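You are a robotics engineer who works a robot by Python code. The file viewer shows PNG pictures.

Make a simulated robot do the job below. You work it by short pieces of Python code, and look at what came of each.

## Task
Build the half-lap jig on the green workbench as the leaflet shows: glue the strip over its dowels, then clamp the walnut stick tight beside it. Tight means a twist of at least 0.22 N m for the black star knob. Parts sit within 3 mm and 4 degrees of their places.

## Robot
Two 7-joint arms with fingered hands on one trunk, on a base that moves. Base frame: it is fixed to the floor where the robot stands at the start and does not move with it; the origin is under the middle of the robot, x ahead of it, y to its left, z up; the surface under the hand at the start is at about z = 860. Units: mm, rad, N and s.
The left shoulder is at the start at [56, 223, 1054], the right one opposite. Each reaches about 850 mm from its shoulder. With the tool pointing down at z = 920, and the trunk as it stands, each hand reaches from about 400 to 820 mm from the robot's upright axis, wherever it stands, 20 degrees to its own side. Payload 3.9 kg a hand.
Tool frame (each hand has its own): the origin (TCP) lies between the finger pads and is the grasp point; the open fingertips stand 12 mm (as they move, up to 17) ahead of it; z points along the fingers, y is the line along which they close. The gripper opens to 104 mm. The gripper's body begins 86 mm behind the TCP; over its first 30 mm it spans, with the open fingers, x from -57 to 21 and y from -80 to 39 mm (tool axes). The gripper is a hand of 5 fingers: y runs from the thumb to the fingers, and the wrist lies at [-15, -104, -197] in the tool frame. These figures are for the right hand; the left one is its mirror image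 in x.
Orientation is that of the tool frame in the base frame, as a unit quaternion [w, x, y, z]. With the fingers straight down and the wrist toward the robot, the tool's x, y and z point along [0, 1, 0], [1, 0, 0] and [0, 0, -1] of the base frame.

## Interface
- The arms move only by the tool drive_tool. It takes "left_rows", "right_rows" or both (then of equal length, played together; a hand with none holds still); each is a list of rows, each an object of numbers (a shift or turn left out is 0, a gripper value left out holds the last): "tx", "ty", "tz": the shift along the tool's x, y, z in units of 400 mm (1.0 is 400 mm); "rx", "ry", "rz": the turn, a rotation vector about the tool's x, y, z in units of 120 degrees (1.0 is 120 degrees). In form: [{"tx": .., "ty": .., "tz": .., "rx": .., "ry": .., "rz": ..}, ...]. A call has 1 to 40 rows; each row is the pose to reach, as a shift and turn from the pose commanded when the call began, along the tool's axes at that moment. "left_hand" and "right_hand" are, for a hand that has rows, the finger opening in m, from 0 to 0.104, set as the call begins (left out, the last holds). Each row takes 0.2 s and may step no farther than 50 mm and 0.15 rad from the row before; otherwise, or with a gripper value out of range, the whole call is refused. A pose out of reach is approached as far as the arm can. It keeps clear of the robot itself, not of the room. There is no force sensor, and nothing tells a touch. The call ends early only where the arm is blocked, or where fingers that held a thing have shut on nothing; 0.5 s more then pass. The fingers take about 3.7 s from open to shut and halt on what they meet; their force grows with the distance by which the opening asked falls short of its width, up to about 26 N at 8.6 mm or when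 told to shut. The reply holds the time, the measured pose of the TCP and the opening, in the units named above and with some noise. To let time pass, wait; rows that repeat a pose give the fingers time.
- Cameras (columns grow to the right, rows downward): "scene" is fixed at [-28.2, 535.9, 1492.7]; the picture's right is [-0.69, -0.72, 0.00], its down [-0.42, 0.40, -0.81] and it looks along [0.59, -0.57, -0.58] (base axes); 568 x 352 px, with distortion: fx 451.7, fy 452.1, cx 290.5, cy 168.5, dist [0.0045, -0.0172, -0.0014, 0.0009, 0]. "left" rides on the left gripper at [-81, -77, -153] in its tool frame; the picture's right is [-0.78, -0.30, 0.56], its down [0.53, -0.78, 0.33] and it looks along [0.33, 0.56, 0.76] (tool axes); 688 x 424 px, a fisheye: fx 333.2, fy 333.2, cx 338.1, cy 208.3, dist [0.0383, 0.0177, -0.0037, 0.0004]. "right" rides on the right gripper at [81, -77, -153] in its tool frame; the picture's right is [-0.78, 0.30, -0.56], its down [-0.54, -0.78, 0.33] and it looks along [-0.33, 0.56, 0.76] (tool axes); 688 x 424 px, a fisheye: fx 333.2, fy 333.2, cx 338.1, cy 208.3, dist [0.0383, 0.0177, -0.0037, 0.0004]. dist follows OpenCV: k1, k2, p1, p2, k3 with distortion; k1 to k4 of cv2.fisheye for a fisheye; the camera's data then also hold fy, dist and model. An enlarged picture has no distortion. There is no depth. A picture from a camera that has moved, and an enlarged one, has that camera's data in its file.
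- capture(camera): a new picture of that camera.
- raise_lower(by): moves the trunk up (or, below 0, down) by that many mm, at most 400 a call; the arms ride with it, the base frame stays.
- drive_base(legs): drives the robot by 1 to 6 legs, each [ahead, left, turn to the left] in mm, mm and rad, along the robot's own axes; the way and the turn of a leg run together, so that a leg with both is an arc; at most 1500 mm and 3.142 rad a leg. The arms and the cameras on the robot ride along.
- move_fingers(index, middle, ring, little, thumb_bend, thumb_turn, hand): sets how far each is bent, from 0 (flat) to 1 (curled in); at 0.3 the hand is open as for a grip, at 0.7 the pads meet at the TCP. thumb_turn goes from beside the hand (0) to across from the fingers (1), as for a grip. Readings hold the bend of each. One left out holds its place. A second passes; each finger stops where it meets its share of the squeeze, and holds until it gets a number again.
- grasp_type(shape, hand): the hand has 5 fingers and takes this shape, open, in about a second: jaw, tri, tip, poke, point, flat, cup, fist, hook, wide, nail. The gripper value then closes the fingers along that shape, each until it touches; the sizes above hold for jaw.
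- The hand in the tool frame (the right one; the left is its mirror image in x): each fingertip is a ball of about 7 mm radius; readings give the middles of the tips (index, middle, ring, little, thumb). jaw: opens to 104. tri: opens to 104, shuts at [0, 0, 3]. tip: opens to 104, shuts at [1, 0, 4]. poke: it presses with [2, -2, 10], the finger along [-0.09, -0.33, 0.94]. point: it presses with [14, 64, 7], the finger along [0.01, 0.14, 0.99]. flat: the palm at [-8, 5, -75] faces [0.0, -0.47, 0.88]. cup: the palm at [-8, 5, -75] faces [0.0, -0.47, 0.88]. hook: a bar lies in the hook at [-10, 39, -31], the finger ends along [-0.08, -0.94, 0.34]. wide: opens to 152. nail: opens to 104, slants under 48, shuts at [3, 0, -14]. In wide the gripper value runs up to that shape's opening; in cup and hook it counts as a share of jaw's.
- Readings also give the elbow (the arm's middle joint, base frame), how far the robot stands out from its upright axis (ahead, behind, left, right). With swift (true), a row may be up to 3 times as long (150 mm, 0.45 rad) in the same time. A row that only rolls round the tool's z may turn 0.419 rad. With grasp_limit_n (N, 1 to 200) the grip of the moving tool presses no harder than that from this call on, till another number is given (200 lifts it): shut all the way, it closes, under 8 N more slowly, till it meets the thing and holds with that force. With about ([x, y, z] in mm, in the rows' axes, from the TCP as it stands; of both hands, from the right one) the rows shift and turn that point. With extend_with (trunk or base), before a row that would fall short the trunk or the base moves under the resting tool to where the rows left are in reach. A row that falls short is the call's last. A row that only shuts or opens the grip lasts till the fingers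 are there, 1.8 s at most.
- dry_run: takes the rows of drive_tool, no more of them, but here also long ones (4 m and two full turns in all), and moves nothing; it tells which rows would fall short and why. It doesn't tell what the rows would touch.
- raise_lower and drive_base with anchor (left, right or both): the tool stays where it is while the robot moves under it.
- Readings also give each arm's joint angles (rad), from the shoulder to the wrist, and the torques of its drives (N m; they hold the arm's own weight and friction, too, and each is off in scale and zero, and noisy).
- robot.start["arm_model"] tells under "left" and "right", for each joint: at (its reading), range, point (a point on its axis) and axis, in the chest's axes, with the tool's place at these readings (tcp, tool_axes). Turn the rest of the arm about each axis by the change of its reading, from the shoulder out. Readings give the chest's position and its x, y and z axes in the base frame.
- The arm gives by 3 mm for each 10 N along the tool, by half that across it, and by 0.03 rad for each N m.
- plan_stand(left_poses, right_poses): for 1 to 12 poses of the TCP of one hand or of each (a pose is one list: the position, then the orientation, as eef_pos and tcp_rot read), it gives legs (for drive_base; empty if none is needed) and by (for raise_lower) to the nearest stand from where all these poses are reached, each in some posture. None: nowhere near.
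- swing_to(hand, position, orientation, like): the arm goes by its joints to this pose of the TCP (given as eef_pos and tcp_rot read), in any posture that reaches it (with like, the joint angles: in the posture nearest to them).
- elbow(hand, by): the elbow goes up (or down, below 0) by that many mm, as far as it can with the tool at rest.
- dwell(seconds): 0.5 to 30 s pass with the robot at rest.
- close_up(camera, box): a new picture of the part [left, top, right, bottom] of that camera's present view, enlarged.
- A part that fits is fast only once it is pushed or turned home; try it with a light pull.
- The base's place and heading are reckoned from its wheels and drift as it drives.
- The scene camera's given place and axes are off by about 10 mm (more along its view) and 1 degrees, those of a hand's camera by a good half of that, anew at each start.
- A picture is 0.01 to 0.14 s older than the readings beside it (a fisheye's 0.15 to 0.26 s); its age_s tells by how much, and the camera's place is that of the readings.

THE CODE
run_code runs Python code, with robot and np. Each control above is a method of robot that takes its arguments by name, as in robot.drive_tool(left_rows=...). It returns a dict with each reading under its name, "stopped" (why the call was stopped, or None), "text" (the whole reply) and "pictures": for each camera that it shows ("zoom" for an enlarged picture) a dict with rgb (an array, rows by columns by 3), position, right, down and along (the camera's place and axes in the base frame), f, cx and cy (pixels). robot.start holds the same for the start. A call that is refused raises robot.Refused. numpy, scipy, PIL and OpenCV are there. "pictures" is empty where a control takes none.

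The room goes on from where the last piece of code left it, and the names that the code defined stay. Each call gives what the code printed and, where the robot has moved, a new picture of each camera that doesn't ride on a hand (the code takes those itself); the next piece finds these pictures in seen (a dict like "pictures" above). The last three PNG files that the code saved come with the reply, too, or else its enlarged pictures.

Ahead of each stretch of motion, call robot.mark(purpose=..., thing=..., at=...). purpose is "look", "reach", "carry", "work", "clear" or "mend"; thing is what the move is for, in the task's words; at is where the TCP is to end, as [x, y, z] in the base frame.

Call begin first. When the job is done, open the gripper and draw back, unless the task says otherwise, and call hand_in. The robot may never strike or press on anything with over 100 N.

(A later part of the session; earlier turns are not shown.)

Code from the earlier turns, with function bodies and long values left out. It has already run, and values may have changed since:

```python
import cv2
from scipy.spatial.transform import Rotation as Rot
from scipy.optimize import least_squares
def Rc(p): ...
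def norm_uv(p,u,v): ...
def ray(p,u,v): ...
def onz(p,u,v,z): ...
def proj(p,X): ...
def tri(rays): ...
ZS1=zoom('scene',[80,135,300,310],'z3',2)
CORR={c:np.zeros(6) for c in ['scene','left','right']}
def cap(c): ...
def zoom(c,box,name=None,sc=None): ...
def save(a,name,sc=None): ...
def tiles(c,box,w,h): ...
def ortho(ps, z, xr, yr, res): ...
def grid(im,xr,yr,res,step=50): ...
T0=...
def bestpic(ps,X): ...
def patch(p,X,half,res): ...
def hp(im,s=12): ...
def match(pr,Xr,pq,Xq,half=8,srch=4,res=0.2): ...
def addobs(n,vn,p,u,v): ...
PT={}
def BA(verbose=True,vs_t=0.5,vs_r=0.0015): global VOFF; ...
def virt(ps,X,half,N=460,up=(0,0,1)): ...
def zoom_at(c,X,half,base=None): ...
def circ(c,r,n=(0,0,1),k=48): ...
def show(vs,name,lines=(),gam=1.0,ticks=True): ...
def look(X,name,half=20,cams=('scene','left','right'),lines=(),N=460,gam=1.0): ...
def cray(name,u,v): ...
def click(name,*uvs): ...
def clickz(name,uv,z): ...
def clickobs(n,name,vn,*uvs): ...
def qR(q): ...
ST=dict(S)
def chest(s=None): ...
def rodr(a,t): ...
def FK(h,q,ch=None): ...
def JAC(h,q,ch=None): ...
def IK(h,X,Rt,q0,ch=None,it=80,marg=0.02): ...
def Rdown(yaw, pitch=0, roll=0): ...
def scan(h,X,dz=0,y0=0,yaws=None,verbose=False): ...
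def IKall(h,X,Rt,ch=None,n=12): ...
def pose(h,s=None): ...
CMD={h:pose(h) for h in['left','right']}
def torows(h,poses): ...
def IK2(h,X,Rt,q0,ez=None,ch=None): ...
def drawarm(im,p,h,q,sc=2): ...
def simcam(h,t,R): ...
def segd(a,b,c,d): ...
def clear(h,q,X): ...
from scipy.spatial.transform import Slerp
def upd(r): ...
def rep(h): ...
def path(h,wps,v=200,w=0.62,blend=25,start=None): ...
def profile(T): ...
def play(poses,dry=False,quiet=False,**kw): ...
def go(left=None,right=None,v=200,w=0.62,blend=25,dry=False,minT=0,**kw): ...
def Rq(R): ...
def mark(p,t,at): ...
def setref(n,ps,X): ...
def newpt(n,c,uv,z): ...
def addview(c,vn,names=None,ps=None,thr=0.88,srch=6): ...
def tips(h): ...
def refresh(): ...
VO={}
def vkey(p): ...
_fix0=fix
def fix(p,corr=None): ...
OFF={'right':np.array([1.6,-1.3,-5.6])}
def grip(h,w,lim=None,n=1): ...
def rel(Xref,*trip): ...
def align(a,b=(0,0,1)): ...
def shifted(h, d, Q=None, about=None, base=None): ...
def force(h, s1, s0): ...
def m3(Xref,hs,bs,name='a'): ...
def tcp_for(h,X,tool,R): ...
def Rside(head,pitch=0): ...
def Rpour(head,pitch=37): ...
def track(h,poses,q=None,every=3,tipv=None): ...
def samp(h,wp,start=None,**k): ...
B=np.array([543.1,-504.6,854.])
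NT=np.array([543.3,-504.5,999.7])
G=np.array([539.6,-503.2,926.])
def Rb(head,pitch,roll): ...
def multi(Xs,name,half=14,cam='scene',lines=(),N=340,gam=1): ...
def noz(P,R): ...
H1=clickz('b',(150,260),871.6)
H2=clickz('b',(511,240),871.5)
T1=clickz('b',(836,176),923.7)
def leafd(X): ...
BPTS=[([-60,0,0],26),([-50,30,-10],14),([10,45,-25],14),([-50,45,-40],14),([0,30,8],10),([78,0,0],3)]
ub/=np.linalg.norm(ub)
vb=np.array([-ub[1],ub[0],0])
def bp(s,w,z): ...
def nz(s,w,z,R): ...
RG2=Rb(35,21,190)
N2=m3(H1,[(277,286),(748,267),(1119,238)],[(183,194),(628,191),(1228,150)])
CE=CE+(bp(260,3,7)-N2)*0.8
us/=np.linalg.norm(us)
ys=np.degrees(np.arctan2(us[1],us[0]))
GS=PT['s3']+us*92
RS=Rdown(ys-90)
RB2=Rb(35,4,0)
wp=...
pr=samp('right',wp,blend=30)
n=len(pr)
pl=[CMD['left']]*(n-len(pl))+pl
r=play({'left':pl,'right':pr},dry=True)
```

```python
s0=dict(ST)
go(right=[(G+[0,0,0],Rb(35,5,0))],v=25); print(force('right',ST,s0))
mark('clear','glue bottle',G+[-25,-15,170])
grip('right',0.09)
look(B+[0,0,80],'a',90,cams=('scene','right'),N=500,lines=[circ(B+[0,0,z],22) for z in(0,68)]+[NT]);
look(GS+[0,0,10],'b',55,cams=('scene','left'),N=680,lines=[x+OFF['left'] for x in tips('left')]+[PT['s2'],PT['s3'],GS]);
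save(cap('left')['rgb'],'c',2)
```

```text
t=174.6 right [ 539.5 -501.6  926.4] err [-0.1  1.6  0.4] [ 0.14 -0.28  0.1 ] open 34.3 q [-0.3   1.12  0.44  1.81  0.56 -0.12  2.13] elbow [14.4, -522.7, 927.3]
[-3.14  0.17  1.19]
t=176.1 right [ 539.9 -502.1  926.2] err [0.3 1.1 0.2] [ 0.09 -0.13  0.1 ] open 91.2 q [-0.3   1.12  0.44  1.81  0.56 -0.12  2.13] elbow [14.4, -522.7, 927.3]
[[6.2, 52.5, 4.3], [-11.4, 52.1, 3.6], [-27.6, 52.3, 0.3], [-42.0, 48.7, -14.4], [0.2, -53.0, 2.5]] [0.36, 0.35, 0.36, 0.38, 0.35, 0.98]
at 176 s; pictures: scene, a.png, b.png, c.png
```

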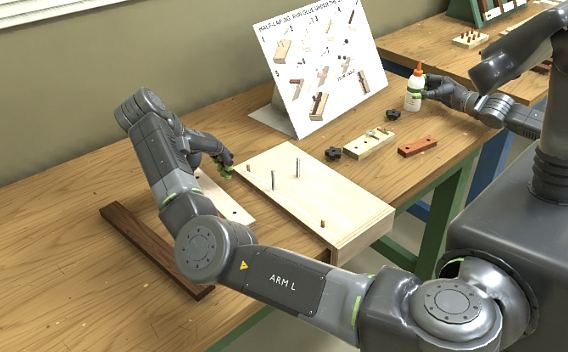

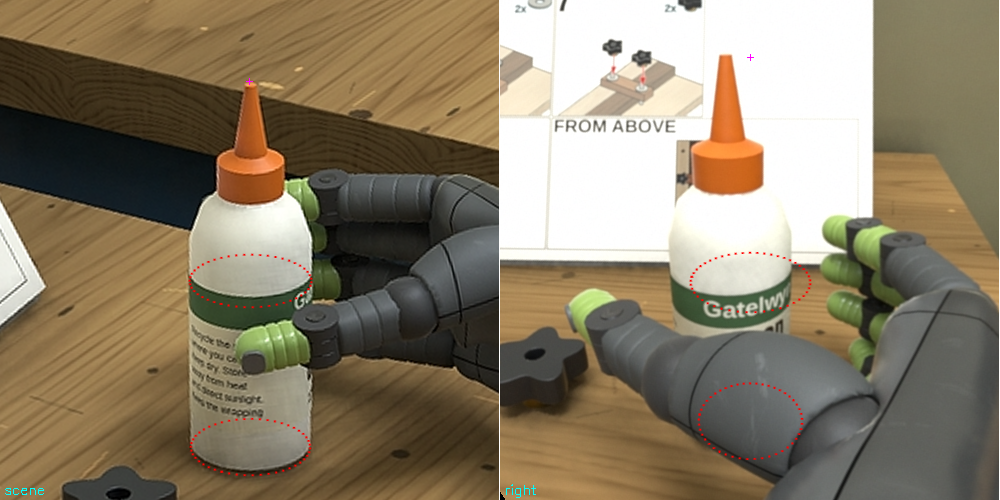

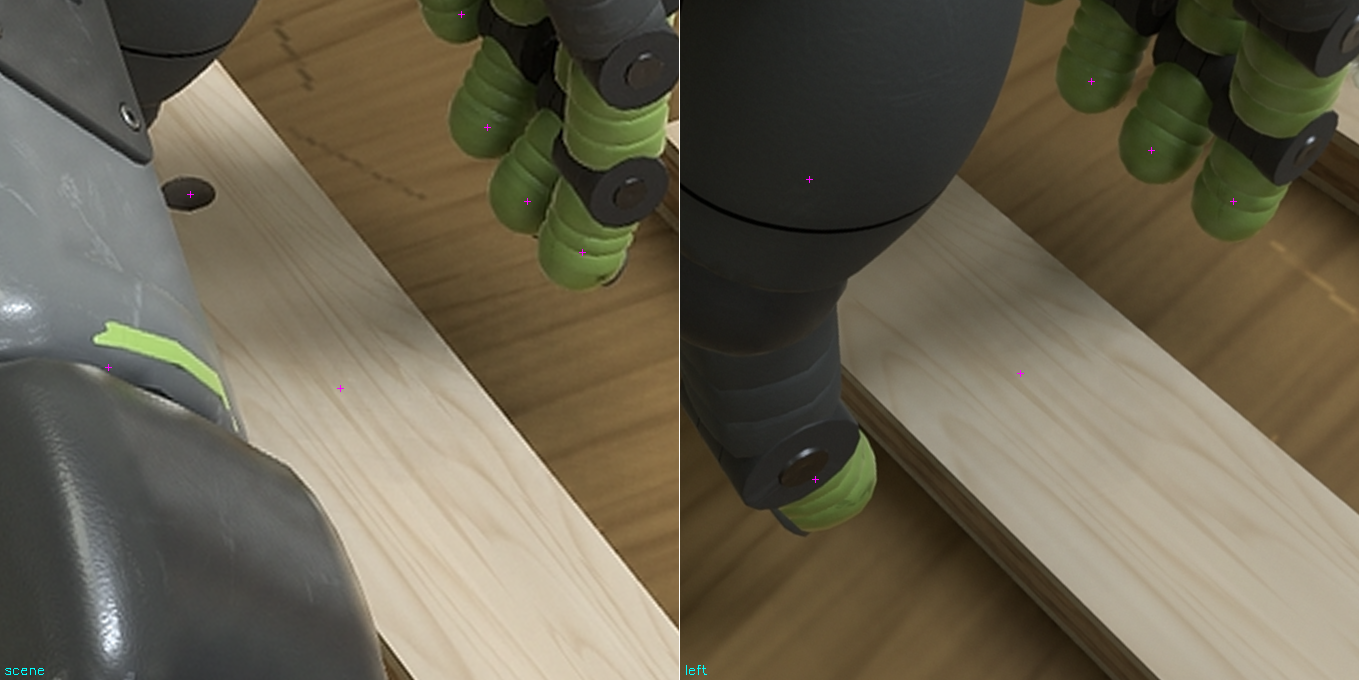

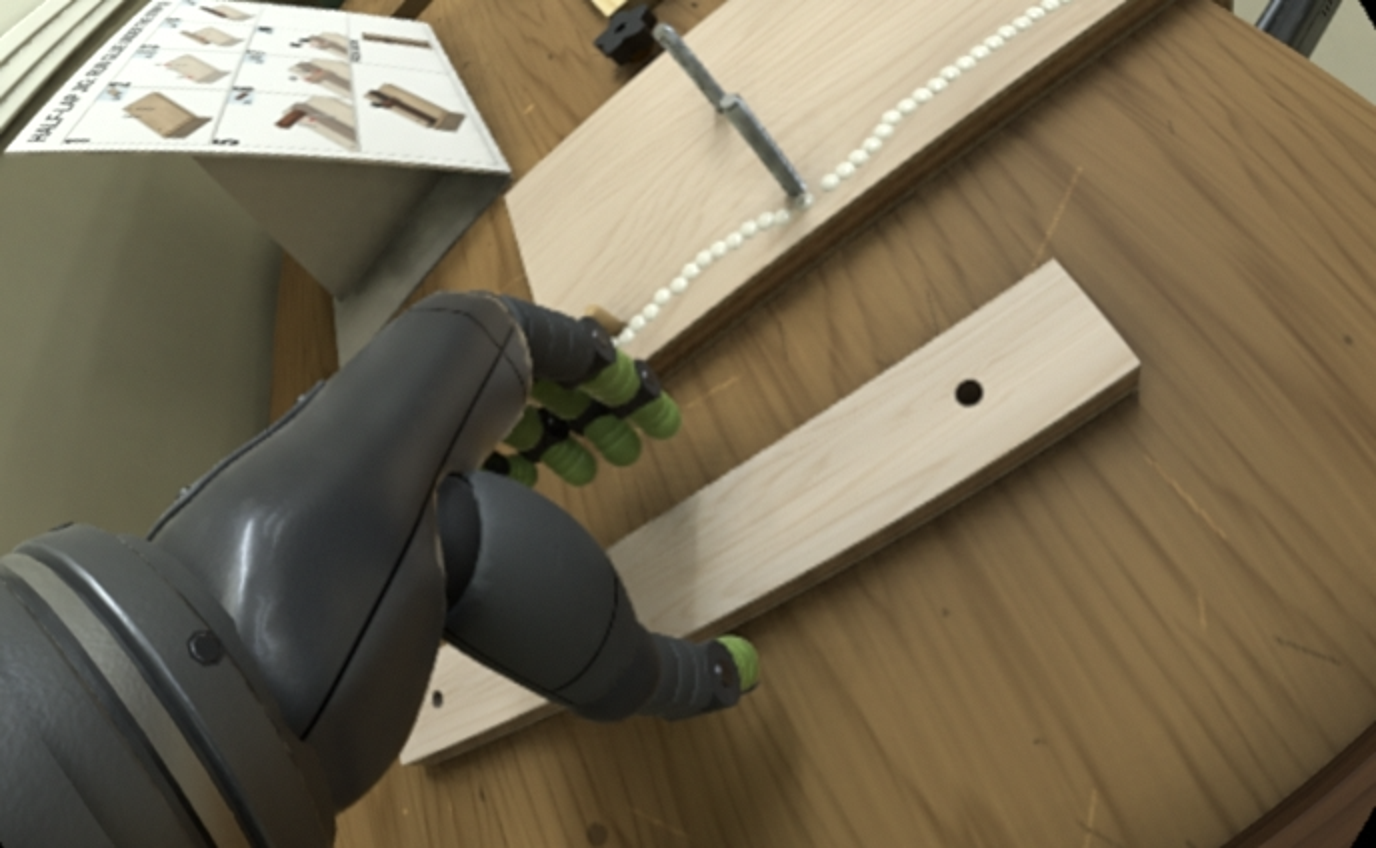

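```python
RV=Rdown(70); R0=CMD['right'][1]; sl=Slerp([0,1],Rot.from_matrix([R0,RV]))
wpr=[(G-R0[:,2]*12+[0,0,165],R0),([570,-330,1080],sl(0.5).as_matrix()),([600,-100,965],RV)]
pr=samp('right',wpr,blend=25); track('right',pr,every=2); r=play({'right':pr},dry=True)
```

```text
0 [ 538. -504.  948.] [-0.33  1.15  0.51  1.83  0.69 -0.16  2.04] 0.0 elb [  14. -526.  936.] wr [ 316. -532.  950.] cam [ 376. -526. 1043.] 
2 [ 534. -507. 1027.] [-0.41  1.22  0.76  1.88  1.   -0.32  1.85] 0.0 elb [  16. -536.  964.] wr [ 312. -535. 1030.] cam [ 372. -529. 1123.] 
4 [ 531. -503. 1091.] [-0.32  1.27  0.85  1.88  1.22 -0.48  1.66] 0.0 elb [  31. -541.  975.] wr [ 311. -538. 1093.] cam [ 370. -527. 1186.] 
6 [ 539. -467. 1089.] [-0.25  1.33  0.76  1.83  1.58 -0.43  1.17] 0.0 elb [  44. -545.  988.] wr [ 328. -538. 1096.] cam [ 381. -502. 1186.] 
8 [ 548. -431. 1087.] [-0.05  1.4   0.53  1.77  1.93 -0.46  0.69] 0.0 elb [  64. -548. 1005.] wr [ 351. -535. 1104.] cam [ 393. -475. 1187.] 
10 [ 556. -394. 1084.] [ 0.57  1.47 -0.12  1.7   2.19 -0.53  0.31] 0.0 elb [  90. -549. 1029.] wr [ 379. -527. 1118.] cam [ 407. -446. 1190.] 
12 [ 564. -358. 1082.] [ 0.91  1.22 -0.21  1.62  1.92 -0.87  0.27] 0.0 elb [ 151. -529.  982.] wr [ 410. -511. 1137.] cam [ 422. -416. 1194.] 
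14 [ 571. -319. 1075.] [ 1.11  1.06 -0.29  1.56  1.82 -1.1   0.13] 0.0 elb [ 203. -506.  972.] wr [ 444. -484. 1155.] cam [ 438. -381. 1194.] 
16 [ 577. -273. 1051.] [ 1.22  0.94 -0.4   1.52  1.75 -1.23 -0.  ] 0.0 elb [ 241. -483.  972.] wr [ 476. -441. 1159.] cam [ 451. -335. 1178.] 
18 [ 584. -226. 1028.] [ 1.34  0.83 -0.54  1.48  1.7  -1.33 -0.13] 0.0 elb [ 275. -458.  981.] wr [ 508. -389. 1163.] cam [ 465. -287. 1163.] 
20 [ 590. -180. 1005.] [ 1.45  0.72 -0.7   1.42  1.66 -1.39 -0.26] 0.0 elb [ 307. -429.  997.] wr [ 537. -327. 1165.] cam [ 478. -235. 1147.] 
22 [ 596. -134.  982.] [ 1.56  0.59 -0.88  1.34  1.63 -1.43 -0.39] 0.0 elb [ 336. -394. 1018.] wr [ 563. -258. 1165.] cam [ 489. -182. 1131.] 
24 [ 600. -100.  965.] [ 1.64  0.49 -1.02  1.26  1.63 -1.45 -0.48] 0.0 elb [ 354. -363. 1036.] wr [ 578. -203. 1162.] cam [ 497. -142. 1118.] 
every row is in reach
at 176 s; pictures: scene
```

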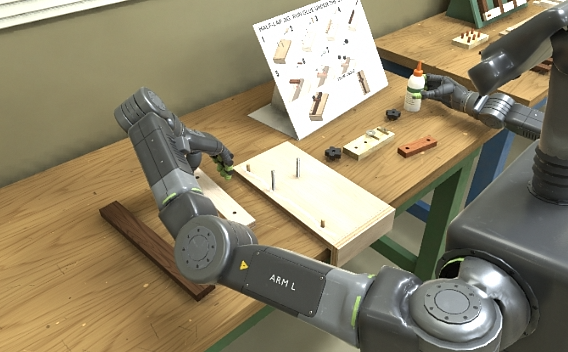

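```python
sl=Slerp([0,1],Rot.from_matrix([R0,Rdown(38)]))
wpr=[(G-R0[:,2]*12+[0,0,165],R0),([565,-310,1080],sl(0.5).as_matrix()),([600,-100,965],RV)]
pr=samp('right',wpr,blend=25); q=track('right',pr,every=3)
pl=samp('left',[([GS[0]+1.2,GS[1]-0.8,875.5],RS)],v=30); pl=[CMD['left']]*(len(pr)-len(pl))+pl
r=play({'left':pl,'right':pr},dry=True)
if 'every row' in r['text'] and q[0]>1.3:
    mark('reach','strip',pl[-1][0]); play({'left':pl,'right':pr},right_hand=0.03,left_hand=0.060)
    look(GS+[0,0,0],'b',60,cams=('left','right'),N=680,lines=[x+OFF['left'] for x in tips('left')]+[PT['s2'],PT['s3'],GS]);
    save(cap('right')['rgb'],'c',2)
```

```text
0 [ 538. -504.  947.] [-0.33  1.15  0.5   1.83  0.69 -0.16  2.04] 0.0 elb [  14. -526.  936.] wr [ 316. -532.  949.] cam [ 376. -526. 1043.] 
3 [ 532. -509. 1063.] [-0.37  1.24  0.83  1.89  1.11 -0.42  1.77] 0.0 elb [  23. -538.  968.] wr [ 310. -537. 1065.] cam [ 370. -531. 1159.] 
6 [ 539. -458. 1089.] [-0.25  1.34  0.78  1.88  1.37 -0.51  1.4 ] 0.0 elb [  46. -545.  992.] wr [ 325. -520. 1108.] cam [ 384. -485. 1195.] 
9 [ 551. -389. 1085.] [-0.16  1.54  0.61  1.87  1.64 -0.49  1.03] 0.0 elb [  73. -551. 1050.] wr [ 357. -487. 1135.] cam [ 408. -418. 1205.] 
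12 [ 563. -319. 1080.] [-0.28  1.83  0.62  1.82  1.96 -0.45  0.66] 0.0 elb [ 112. -537. 1133.] wr [ 397. -439. 1169.] cam [ 431. -344. 1214.] 
15 [ 573. -265. 1055.] [-0.6   1.96  0.9   1.73  2.21 -0.54  0.19] 0.0 elb [ 162. -520. 1147.] wr [ 441. -405. 1170.] cam [ 446. -296. 1192.] 
18 [ 581. -212. 1027.] [-0.8   2.12  1.08  1.61  2.32 -0.67 -0.16] 0.0 elb [ 217. -493. 1153.] wr [ 488. -358. 1168.] cam [ 461. -251. 1167.] 
21 [ 590. -160.  998.] [-0.92  2.33  1.18  1.47  2.34 -0.83 -0.42] 0.0 elb [ 272. -448. 1159.] wr [ 534. -295. 1167.] cam [ 477. -202. 1144.] 
24 [ 599. -108.  969.] [-1.09  2.55  1.38  1.29  2.19 -1.06 -0.58] 0.0 elb [ 327. -391. 1139.] wr [ 573. -216. 1163.] cam [ 494. -150. 1121.] 
25 [ 600. -100.  965.] [-1.13  2.55  1.45  1.31  2.12 -1.08 -0.58] 6.9 elb [ 330. -391. 1129.] wr [ 570. -209. 1160.] cam [ 497. -142. 1118.] 
every row is in reach
at 176 s; pictures: scene
```

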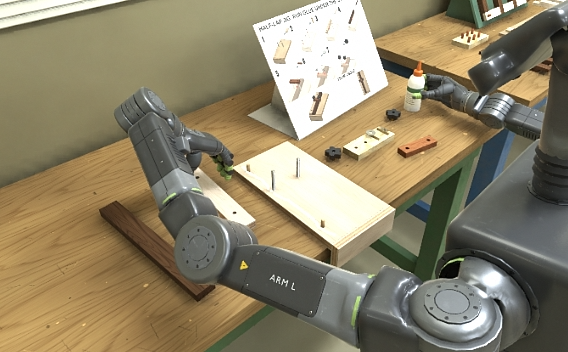

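```python
sl=Slerp([0,1],Rot.from_matrix([R0,RV]))
wpr=[(G-R0[:,2]*62+[0,0,40],R0),([510,-400,985],sl(0.2).as_matrix()),([570,-240,995],sl(0.55).as_matrix()),([600,-100,965],RV)]
pr=samp('right',wpr,blend=10); q=track('right',pr,every=2)
HP=[[6,52,4],[-11,52,4],[-28,52,0],[0,-53,2],[6,65,-25],[-43,55,-20]]
print([int(min(np.linalg.norm((t+R@np.array(a)-B)[:2]) for a in HP)-30) for t,R in pr[:12]])
qa=np.array([-0.35,1.26,0.85,1.88,1.1,-0.45,1.7]);qb=np.array([1.64,0.49,-1.02,1.26,1.63,-1.45,-0.48])
for s in np.linspace(0,1,9):
    x_,R_,pts,_=FK('right',qa+(qb-qa)*s); print('   ',x_.round(),R_[:,2],pts[3].round())
```

```text
0 [ 525. -513.  939.] [-0.44  1.15  0.57  1.82  0.7  -0.1   2.04] 0.0 elb [   1. -526.  942.] wr [ 303. -541.  941.] cam [ 363. -535. 1034.] 
2 [ 492. -518.  973.] [-1.    1.21  1.05  1.88  0.94  0.03  1.92] 0.0 elb [ -29. -536. 1006.] wr [ 272. -557.  976.] cam [ 331. -543. 1069.] 
4 [ 503. -449.  980.] [-1.08  1.29  1.1   1.95  0.77  0.06  1.95] 0.0 elb [  -8. -543. 1022.] wr [ 292. -524.  988.] cam [ 344. -484. 1077.] 
6 [ 515. -387.  986.] [-1.13  1.4   1.17  1.98  0.23  0.08  2.35] 0.3 elb [  23. -549. 1037.] wr [ 320. -494. 1004.] cam [ 361. -431. 1087.] 
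8 [ 532. -341.  989.] [-0.91  1.53  0.99  1.93 -0.38  0.17  2.84] 0.1 elb [  64. -551. 1046.] wr [ 357. -475. 1024.] cam [ 384. -394. 1094.] 
10 [ 549. -295.  992.] [-0.53  1.74  0.58  1.86 -0.08  0.24  2.48] 0.0 elb [ 113. -544. 1095.] wr [ 397. -449. 1048.] cam [ 408. -354. 1104.] 
12 [ 566. -250.  994.] [-0.54  2.01  0.52  1.78  0.22  0.33  2.17] 0.0 elb [ 166. -516. 1156.] wr [ 440. -415. 1076.] cam [ 433. -311. 1114.] 
14 [ 575. -216.  990.] [-0.55  2.22  0.47  1.68  0.31  0.45  2.04] 0.0 elb [ 205. -478. 1199.] wr [ 475. -384. 1098.] cam [ 450. -278. 1117.] 
16 [ 582. -185.  983.] [-0.59  2.4   0.48  1.59  0.24  0.56  2.02] 0.0 elb [ 238. -439. 1223.] wr [ 507. -346. 1118.] cam [ 464. -244. 1118.] 
18 [ 589. -154.  976.] [-0.65  2.53  0.56  1.48  0.05  0.65  2.1 ] 0.0 elb [ 268. -404. 1230.] wr [ 537. -300. 1137.] cam [ 477. -209. 1119.] 
20 [ 595. -122.  970.] [-0.85  2.55  0.93  1.36 -0.5   0.82  2.37] 0.0 elb [ 301. -394. 1193.] wr [ 563. -246. 1153.] cam [ 489. -171. 1119.] 
22 [ 600. -100.  965.] [-1.13  2.55  1.45  1.31 -1.02  1.08  2.56] 6.9 elb [ 330. -391. 1129.] wr [ 570. -209. 1160.] cam [ 497. -142. 1118.] 
[21, 37, 23, -15, -20, 0, 28, 56, 84, 114, 144, 175]
    [ 532. -512. 1078.] [ 0.82  0.55 -0.13] [  27. -540.  973.]
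    [ 544. -525. 1010.] [ 0.79  0.55 -0.27] [  42. -529.  935.]
    [ 565. -496.  949.] [ 0.68  0.61 -0.39] [  74. -514.  903.]
    [ 591. -433.  907.] [ 0.51  0.7  -0.5 ] [ 119. -495.  881.]
    [ 613. -349.  889.] [ 0.29  0.75 -0.6 ] [ 173. -474.  876.]
    [ 624. -260.  893.] [ 0.08  0.69 -0.72] [ 230. -449.  890.]
    [ 621. -184.  910.] [-0.06  0.53 -0.84] [ 283. -422.  923.]
    [ 611. -129.  935.] [-0.09  0.28 -0.95] [ 327. -393.  973.]
    [ 600. -100.  967.] [ 0.  0. -1.] [ 354. -362. 1037.]
at 176 s; pictures: none, as the robot has not moved
```

```python
def trackq(h,poses,q=None):
    q=np.array(ST[h+'_joint angles'] if q is None else q); Q=[];E=[]
    for t,R in poses:
        q,e,pts=IK(h,np.array(t),R,q,it=14); Q.append(q);E.append(np.r_[pts[3],e])
    return np.array(Q),np.array(E)
best=[]
for hd1,p1_ in((35,5),(45,15),(50,25)):
  for X,hd,pt in(([600,-380,1075],55,45),([590,-350,1060],60,40),([600,-400,1080],55,55),([570,-330,1080],52,47)):
    wp=[(G-R0[:,2]*6+[0,0,70],R0),(G+[10,0,170],Rb(hd1,p1_,0)),(X,Rb(hd,pt,pt*0.8)),([600,-100,965],RV)]
    Q,E=trackq('right',samp('right',wp,blend=25)); print(hd1,X,len(Q),Q[:,1].max().round(2),Q[-1,0].round(2),E[E[:,0]>230,2].min().round())
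    if Q[-1,0]>1.3: best.append((Q[:,1].max(),wp))
wpr=min(best,key=lambda a:a[0])[1]; pr=samp('right',wpr,blend=25); r=play({'right':pr},dry=True); print([np.round(w[0]) for w in wpr])
```

```text
35 [600, -380, 1075] 26 2.55 -1.13 1129.0
35 [590, -350, 1060] 26 2.55 -1.13 1129.0
35 [600, -400, 1080] 26 2.55 -1.13 1129.0
35 [570, -330, 1080] 26 2.55 -1.13 1129.0
45 [600, -380, 1075] 24 2.55 -1.13 1129.0
45 [590, -350, 1060] 24 2.55 -1.13 1129.0
45 [600, -400, 1080] 25 2.55 -1.13 1129.0
45 [570, -330, 1080] 25 2.55 -1.13 1129.0
50 [600, -380, 1075] 24 2.55 -1.13 1129.0
50 [590, -350, 1060] 24 2.55 -1.13 1129.0
50 [600, -400, 1080] 24 2.55 -1.13 1129.0
50 [570, -330, 1080] 24 2.55 -1.13 1129.0
Traceback (most recent call last):
  File "code91", line 13, in <module>
    wpr=min(best,key=lambda a:a[0])[1]; pr=samp('right',wpr,blend=25); r=play({'right':pr},dry=True); print([np.round(w[0]) for w in wpr])
        ~~~^^^^^^^^^^^^^^^^^^^^^^^^
ValueError: min() iterable argument is empty
at 176 s; pictures: none, as the robot has not moved
```

```python
sl=Slerp([0,1],Rot.from_matrix([R0,RV]))
wpr=[(G-R0[:,2]*10+[0,0,160],R0),([562,-375,1082],sl(0.4).as_matrix())]
pr=samp('right',wpr,blend=25)
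pl=samp('left',[([GS[0]+1.2,GS[1]-0.8,875.5],RS)],v=30); pl=[CMD['left']]*(len(pr)-len(pl))+pl
mark('reach','strip',pl[-1][0]); play({'left':pl,'right':pr},left_hand=0.060)
def swingsim(h,qb,n=9):
    qa=np.array(ST[h+'_joint angles'])
    for s in np.linspace(0,1,n):
        x_,R_,pts,_=FK(h,qa+(qb-qa)*s); print('   ',x_.round(),R_[:,2],pts[3].round())
track('right',samp('right',[([600,-100,965],RV)]))
qb=IK2('right',[600,-100,965],RV,qb,1100)[0]; print(qb); swingsim('right',qb)
look(GS+[0,0,0],'b',60,cams=('scene','left'),N=680,lines=[x+OFF['left'] for x in tips('left')]+[PT['s2'],PT['s3'],GS]);
```

```text
t=179.2 left [632.5 135.9 878.1] err [-0.81  0.67  2.6 ] [ 0.24  0.22 -0.07] open 61.1 q [ 1.51  0.29 -0.77  0.76  1.5  -1.72 -1.25] elbow [371.8, 301.4, 998.6]
t=179.2 right [ 563.  -375.6 1083.8] err [ 1.  -0.6  1.8] [ 0.07 -0.01  0.25] open 91.3 q [-0.62  1.69  0.95  1.62  2.59 -0.55 -0.1 ] elbow [102.5, -545.1, 1085.0]
0 [ 564. -362. 1077.] [-0.66  1.72  0.97  1.61  2.63 -0.57 -0.18] 0.0 elb [ 113. -545. 1090.] wr [ 412. -516. 1133.] cam [ 423. -421. 1189.] 
3 [ 573. -294. 1047.] [-0.84  1.9   1.1   1.56  2.62 -0.68 -0.39] 0.0 elb [ 165. -528. 1114.] wr [ 460. -462. 1142.] cam [ 444. -356. 1171.] 
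6 [ 583. -225. 1018.] [-0.92  2.11  1.17  1.5   2.53 -0.79 -0.5 ] 0.0 elb [ 225. -494. 1135.] wr [ 508. -387. 1153.] cam [ 464. -285. 1153.] 
9 [ 592. -156.  989.] [-0.97  2.37  1.21  1.39  2.41 -0.9  -0.59] 0.0 elb [ 285. -439. 1153.] wr [ 551. -292. 1161.] cam [ 483. -208. 1135.] 
12 [ 600. -100.  965.] [-1.13  2.55  1.44  1.31  2.12 -1.07 -0.58] 6.7 elb [ 330. -391. 1129.] wr [ 570. -209. 1160.] cam [ 497. -142. 1118.] 
[ 1.87  0.56 -1.45  1.27  1.94 -1.22 -0.53]
    [ 561. -373. 1085.] [ 0.35  0.77 -0.54] [ 104. -547. 1085.]
    [ 540. -438. 1050.] [ 0.4   0.72 -0.56] [  74. -551. 1052.]
    [ 531. -459. 1000.] [ 0.39  0.73 -0.56] [  69. -548. 1006.]
    [ 540. -431.  951.] [ 0.31  0.77 -0.55] [  92. -536.  962.]
    [ 562. -362.  920.] [ 0.18  0.8  -0.57] [ 140. -517.  933.]
    [ 583. -271.  913.] [ 0.01  0.77 -0.64] [ 202. -491.  931.]
    [ 592. -183.  922.] [-0.11  0.62 -0.77] [ 266. -458.  959.]
    [ 593. -121.  938.] [-0.12  0.36 -0.93] [ 317. -421. 1017.]
    [ 600. -100.  965.] [ 0. -0. -1.] [ 342. -381. 1096.]
at 179 s; pictures: scene, b.png
```

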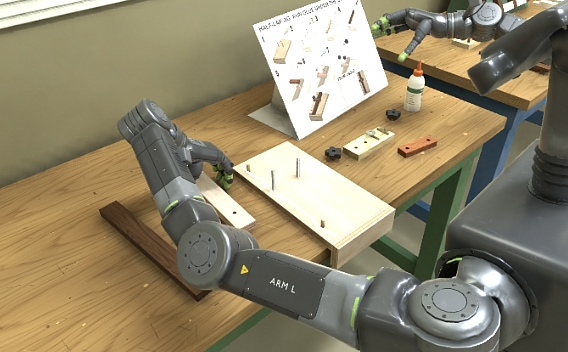

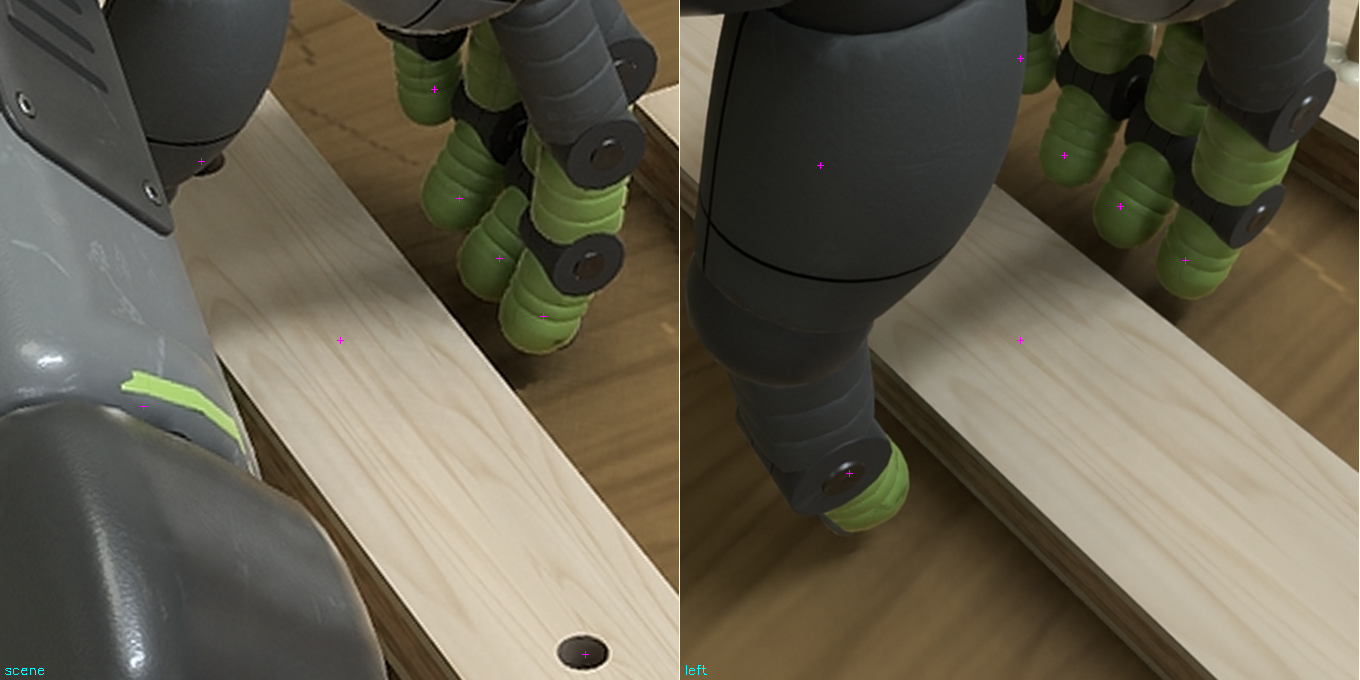

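```python
HB=np.array([[6,59,4],[-28,60,0],[-43,57,-19],[0,-60,2],[-58,40,-60],[-58,-20,-110],[-15,-104,-197],[-50,70,-35],[-50,-60,-160]],float)
def botd(t,R):
    P_=HB@R.T+t; dz=np.maximum(P_[:,2]-1005,0); return np.sqrt(np.linalg.norm(P_[:,:2]-B[:2],axis=1)**2+dz**2).min()
qa=np.array(ST['right_joint angles']); opts=[]
for X,R in(([575,-290,1110],sl(0.58).as_matrix()),([583,-225,1090],sl(0.7).as_matrix()),([590,-170,1060],sl(0.8).as_matrix())):
  for ez in(1120,1180):
    qb,e,pts=IK2('right',X,R,[2.2,1.1,-1.9,1.5,2.5,-0.8,-0.4],ez); tr=[FK('right',qa+(qb-qa)*s) for s in np.linspace(0,1,15)]
    print(X,qb,round(e,1),'minz',round(min(a[0][2] for a in tr)),'miny',round(min(a[0][1] for a in tr)),'bottle',round(min(botd(a[0],a[1]) for a in tr))); opts.append((X,R,qb))
```

```text
[575, -290, 1110] [ 2.1   1.21 -1.58  1.49  2.35 -0.86 -0.12] 0.0 minz 1061 miny -428 bottle 64
[575, -290, 1110] [ 2.34  1.19 -1.91  1.49  2.52 -0.79 -0.22] 0.0 minz 1055 miny -426 bottle 52
[583, -225, 1090] [ 2.03  1.02 -1.49  1.44  2.24 -0.98 -0.21] 0.0 minz 1034 miny -435 bottle 38
[583, -225, 1090] [ 2.27  1.01 -1.84  1.44  2.46 -0.89 -0.32] 0.0 minz 1030 miny -430 bottle 25
[590, -170, 1060] [ 1.99  0.85 -1.46  1.39  2.15 -1.06 -0.29] 0.0 minz 1002 miny -441 bottle 11
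[590, -170, 1060] [ 2.21  0.85 -1.82  1.39  2.39 -0.94 -0.41] 0.0 minz 1001 miny -438 bottle 22
at 179 s; pictures: none, as the robot has not moved
```

```python
X=np.array([575,-290,1125.]); R=opts[0][1]; qb=IK2('right',X,R,opts[0][2],1105)[0]
mark('reach','strip',[600,-100,965])
r=upd(robot.swing_to(hand='right',position=X.tolist(),orientation=Rq(R),like=[float(a) for a in qb])); CMD['right']=(X,R); rep('right'); rep('left')
dz=874.6-ST['left_eef_pos'][2]
go(right=[([600,-100,965],RV)],left=[shifted('left',[0,-0.5,max(dz,-2.5)])],right_hand=0.03)
grip('left',0,24)
look(GS+[0,0,0],'b',60,cams=('scene','left','right'),lines=[x+OFF['left'] for x in tips('left')]+[PT['s2'],PT['s3'],GS]);
save(cap('right')['rgb'],'c',2)
```

```text
t=185.3 right [ 575.8 -290.1 1125. ] err [ 0.8 -0.1  0. ] [0.14 0.12 0.13] open 91.3 q [-1.18  1.96  1.81  1.46  2.24 -0.94 -0.03] elbow [196.7, -516.0, 1089.2]
t=185.3 left [632.5 136.2 878.1] err [-0.81  0.97  2.6 ] [ 0.24  0.22 -0.07] open 61.1 q [ 1.52  0.3  -0.81  0.77  1.54 -1.7  -1.24] elbow [368.3, 306.7, 999.4]
t=188.5 left [631.5 137.1 874. ] err [-1.81  2.37  1.  ] [ 0.13  0.22 -0.07] open 61.1 q [ 1.52  0.3  -0.81  0.79  1.55 -1.7  -1.24] elbow [371.2, 308.5, 996.7]
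t=188.5 right [ 598.2 -103.2  965.5] err [-1.8 -3.2  0.5] [ 0.58  0.01 -0.62] open 31.0 q [-1.15  2.55  1.5   1.29  2.08 -1.13 -0.55] elbow [332.7, -388.7, 1124.0]
t=190.2 left [631.5 137.1 873.7] err [-1.81  2.37  0.7 ] [ 0.12  0.11 -0.19] open 32.6 q [ 1.51  0.31 -0.81  0.79  1.55 -1.7  -1.24] elbow [371.2, 308.5, 996.7]
[[-5.4, 24.8, 3.9], [10.6, 24.7, 3.4], [28.1, 24.3, 1.0], [42.4, 21.4, -12.0], [-1.0, -25.7, 3.6]] [0.57, 0.57, 0.57, 0.62, 0.55, 1.0]
at 190 s; pictures: scene, b.png, c.png
```

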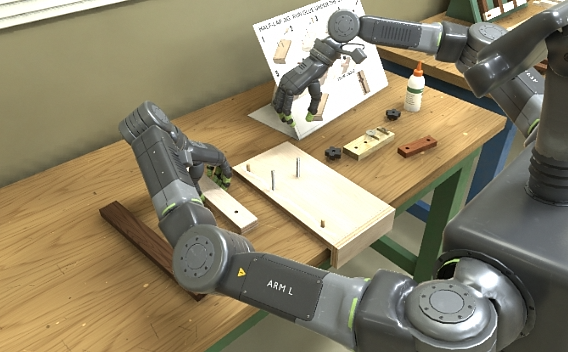

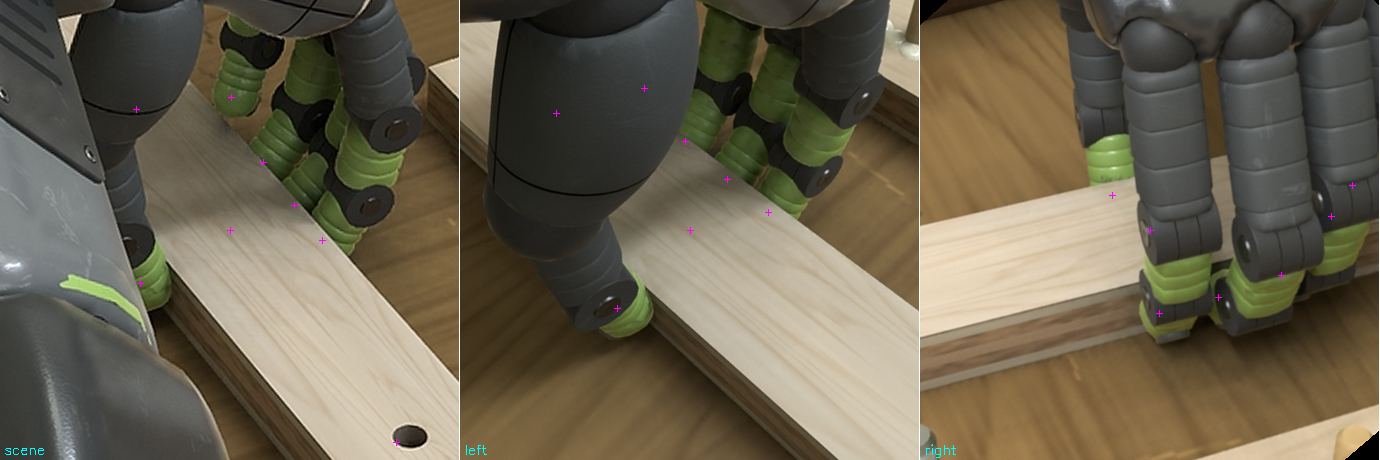

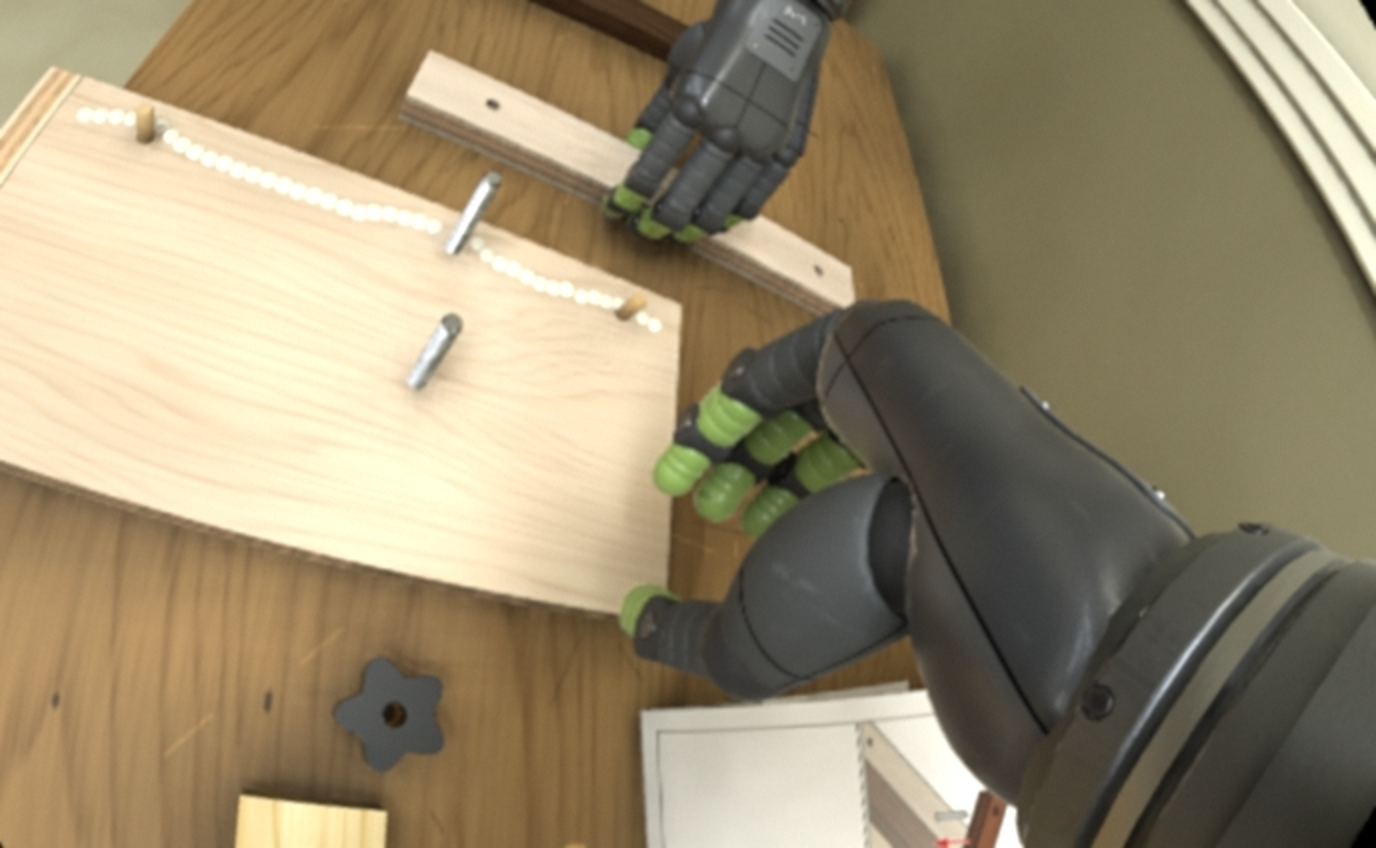

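```python
S3=clickz('b',(409,436),871.7); t,R=pose('left'); c=t+OFF['left']; u_=(c-S3)*[1,1,0]; L3=np.linalg.norm(u_); ya=np.degrees(np.arctan2(u_[1],u_[0])); yb=np.degrees(np.arctan2(ub[1],ub[0])); print(S3,L3,ya,yb)
RS2=Rdown(ys-90+yb-ya); X=H2+ub*L3; X[2]=951; X[:2]+=[1,-1]
mark('carry','strip',[X[0],X[1],908])
x=CMD['left'][0]
go(left=[(x+[0,0,30],RS),(x+[-25,-10,88],RS),(X+[0,0,10],RS2),(X,RS2)],v=120,blend=15); print(ST['left_fingertips'])
z=871.7+951-873
look(bp(150,0,z-871.5-18),'a',35,lines=[T1,bp(150,0,z-871.5)]);
look(bp(-15,0,z-871.5-8),'b',45,lines=[bp(0,0,z-871.5)]);
look(bp(250,0,z-871.5-8),'c',45,lines=[bp(240,0,z-871.5)]);
```

```text
[540.69 141.19 871.7 ] 90.90241317376201 -2.5771673727604028 -3.469121540202656
t=193.1 left [478.7  42.  953.4] err [-1.3   0.95  2.4 ] [ 0.34 -0.02  0.36] open 31.0 q [ 1.42  0.39 -0.75  1.63  1.63 -1.71 -0.52] elbow [358.6, 335.3, 966.4]
[[-4.9, 23.8, 4.2], [10.6, 24.7, 3.4], [28.0, 24.2, -0.3], [41.9, 19.5, -11.5], [-0.1, -27.1, 3.2]]
at 193 s; pictures: scene, a.png, b.png, c.png
```

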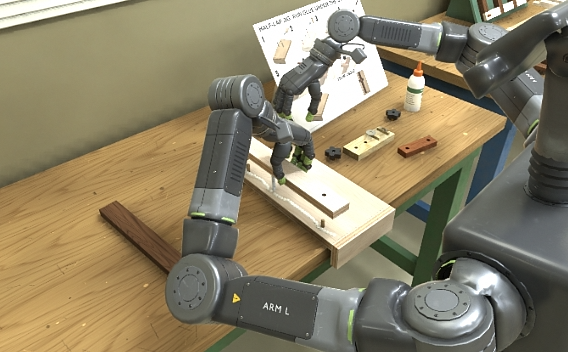

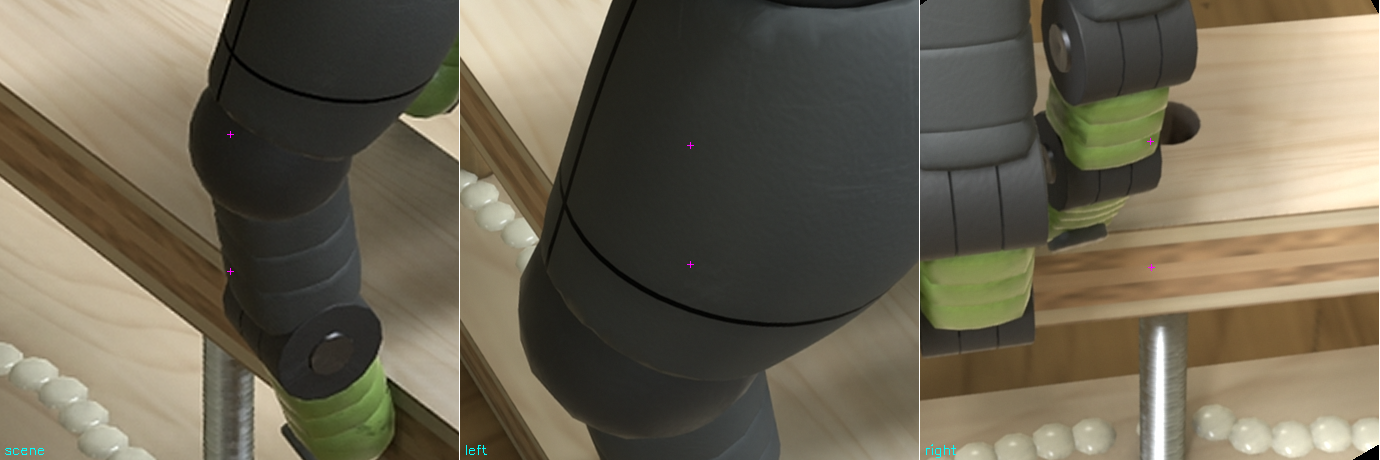

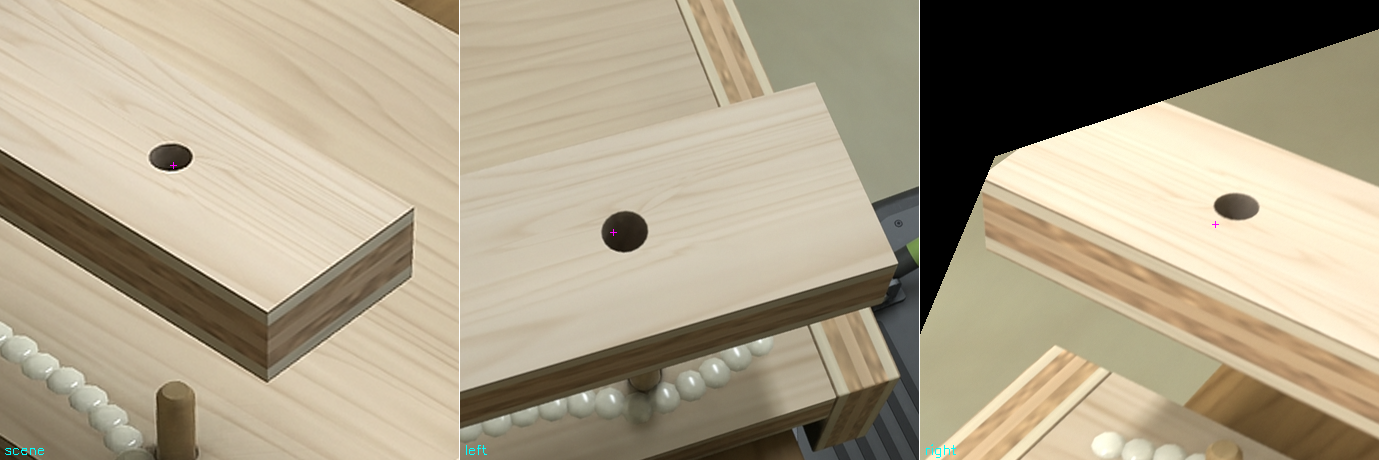

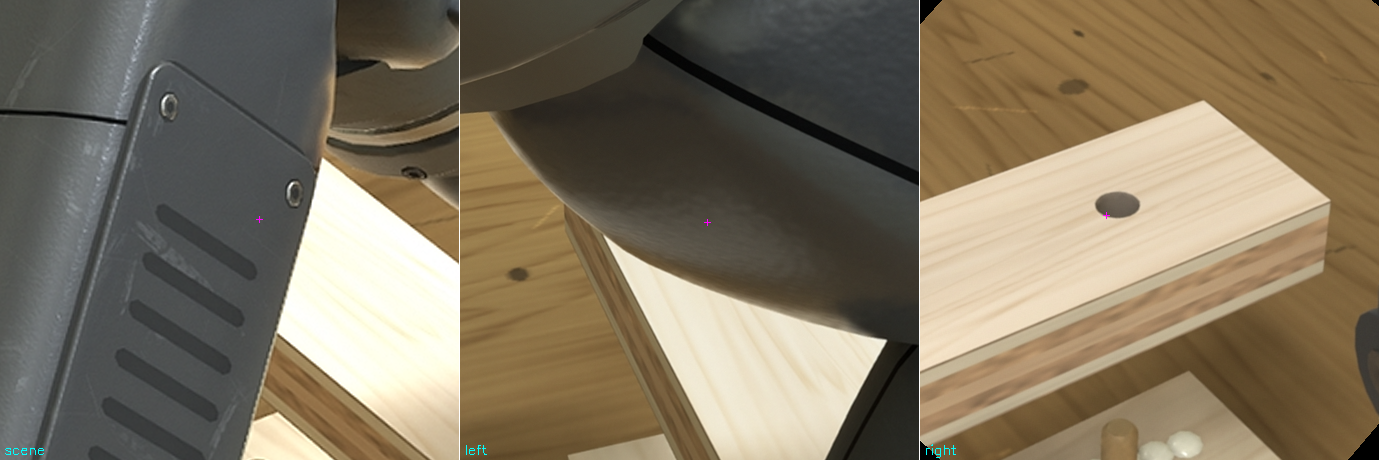

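```python
ZB=PT['zb']; LM=[]
def gray(im,s=1.5): return cv2.GaussianBlur(np.log(cv2.cvtColor(im,cv2.COLOR_RGB2GRAY).astype(np.float32)+10),(0,0),s)
# bench marks: corners of the first scene tiles that are plain wood all round
for c in('left','right','scene'):
  for p in T0[c]:
    p=fix(p); H,W=p['rgb'].shape[:2]; c0=onz(p,W/2,H/2,ZB)
    if not(300<c0[0]<950 and -650<c0[1]<450): continue
    xr=(c0[0]-110,c0[0]+110);yr=(c0[1]-110,c0[1]+110); im=ortho([p],ZB,xr,yr,0.4); hsv=cv2.cvtColor(im,cv2.COLOR_RGB2HSV)
    ok=((hsv[...,0]>13)&(hsv[...,0]<25)&(hsv[...,1]>75)&(hsv[...,2]>45)&(hsv[...,2]<240)).astype(np.uint8); ok=cv2.erode(cv2.morphologyEx(ok,cv2.MORPH_CLOSE,np.ones((7,7),np.uint8)),np.ones((51,51),np.uint8),borderValue=0)
    ev=cv2.cornerMinEigenVal(gray(im),15)*ok
    for k in range(14):
        _,mx,_,(i,j)=cv2.minMaxLoc(ev)
        if mx<9e-5: break
        cv2.circle(ev,(i,j),40,0,-1); X=np.array([xr[1]-0.4*j,yr[1]-0.4*i,ZB])
        if 365<X[0]<900 and X[1]>-600 and all(np.linalg.norm(X-l[0])>12 for l in LM): LM.append((X,gray(patch(p,X,7,0.25))))
print(len(LM))
def mpatch(a,p,X,srch,res=0.25,half=7):
    b=gray(patch(p,X,half+srch,res)); m=cv2.matchTemplate(b,a,cv2.TM_CCOEFF_NORMED); _,sc,_,(i,j)=cv2.minMaxLoc(m)
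    if not(0<i<m.shape[1]-1 and 0<j<m.shape[0]-1): return X,0
    di=0.5*(m[j,i-1]-m[j,i+1])/(m[j,i-1]-2*m[j,i]+m[j,i+1]-1e-9); dj=0.5*(m[j-1,i]-m[j+1,i])/(m[j-1,i]-2*m[j,i]+m[j+1,i]-1e-9)
    return X+[srch-(j+dj)*res,srch-(i+di)*res,0],sc
def reg(h,extra=(),near=None):
    ps=tiles(h,[0,0,688,424],150,150); key=vkey(ps[0]); VO.pop(key,None)
    for srch in(10,2):
        obs=[]
        for X,a in LM:
            p,m=bestpic(ps,X)
            if m<25 or np.linalg.norm(X-p['position'])>650: continue
            X2,sc=mpatch(a,p,X,srch)
            if sc>0.86: obs.append((X,np.r_[norm_uv(p,*proj(p,X2)),1]))
        obs+=list(extra)*3
        if len(obs)<4: print(h,'too few marks',len(obs)); return
        Xs=np.array([o[0] for o in obs]); ds=np.array([o[1]/np.linalg.norm(o[1]) for o in obs])
        def f(x,full=False):
            q=_fix0(ps[0],CORR[h]+x); r=np.cross(Xs-q['position'],ds@Rc(q))
            if full: return np.linalg.norm(r,axis=1)
            return np.r_[r.ravel()/0.2,x/np.array([.01]*3+[5]*3)]
        s=least_squares(f,VO.get(key,np.zeros(6)),loss='soft_l1',x_scale=[.003]*3+[1]*3); s=least_squares(f,s.x,loss='cauchy',x_scale=[.003]*3+[1]*3); VO[key]=s.x
    r=f(s.x,True); print(h,'marks',len(r),'good',(r<0.4).sum(),'med %.2f'%np.median(r),np.degrees(s.x[:3]),s.x[3:],'span',Xs[r<0.4].min(0)[:2].round(),Xs[r<0.4].max(0)[:2].round())
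    return ps
reg('left'); reg('right')
ZS1['cam']='scene'; p=fix(ZS1); vs_=np.array([-us[1],us[0],0])
for uv in[(462,85),(525,58),(832,341),(762,377),(521,97),(597,169),(746,311)]:
    X=onz(p,uv[0]/2-.25,uv[1]/2-.25,871.75)-PT['s3']; print(round(X@us,1),round(X@vs_,1))
look(bp(150,0,z-871.5-30),'a',45,lines=[T1,bp(150,0,z-871.5),bp(150,0,0)]);
look(bp(-15,0,z-871.5-20),'b',50,lines=[bp(0,0,z-871.5),bp(0,0,18)]);
look(bp(250,0,z-871.5-20),'c',50,lines=[bp(240,0,z-871.5),bp(240,0,19.5)]);
```

```text
244
left marks 65 good 57 med 0.11 [-0.12 -0.1  -0.03] [-1.96 -0.32  0.72] span [ 371. -435.] [884. 286.]
right marks 39 good 33 med 0.09 [0.   0.06 0.01] [-2.28  1.65 -2.52] span [ 381. -357.] [884. 340.]
274.2 21.6
276.1 -21.0
-45.0 -20.4
-44.1 20.7
240.9 0.3
151.6 0.2
0.5 0.5
at 193 s; pictures: a.png, b.png, c.png
```

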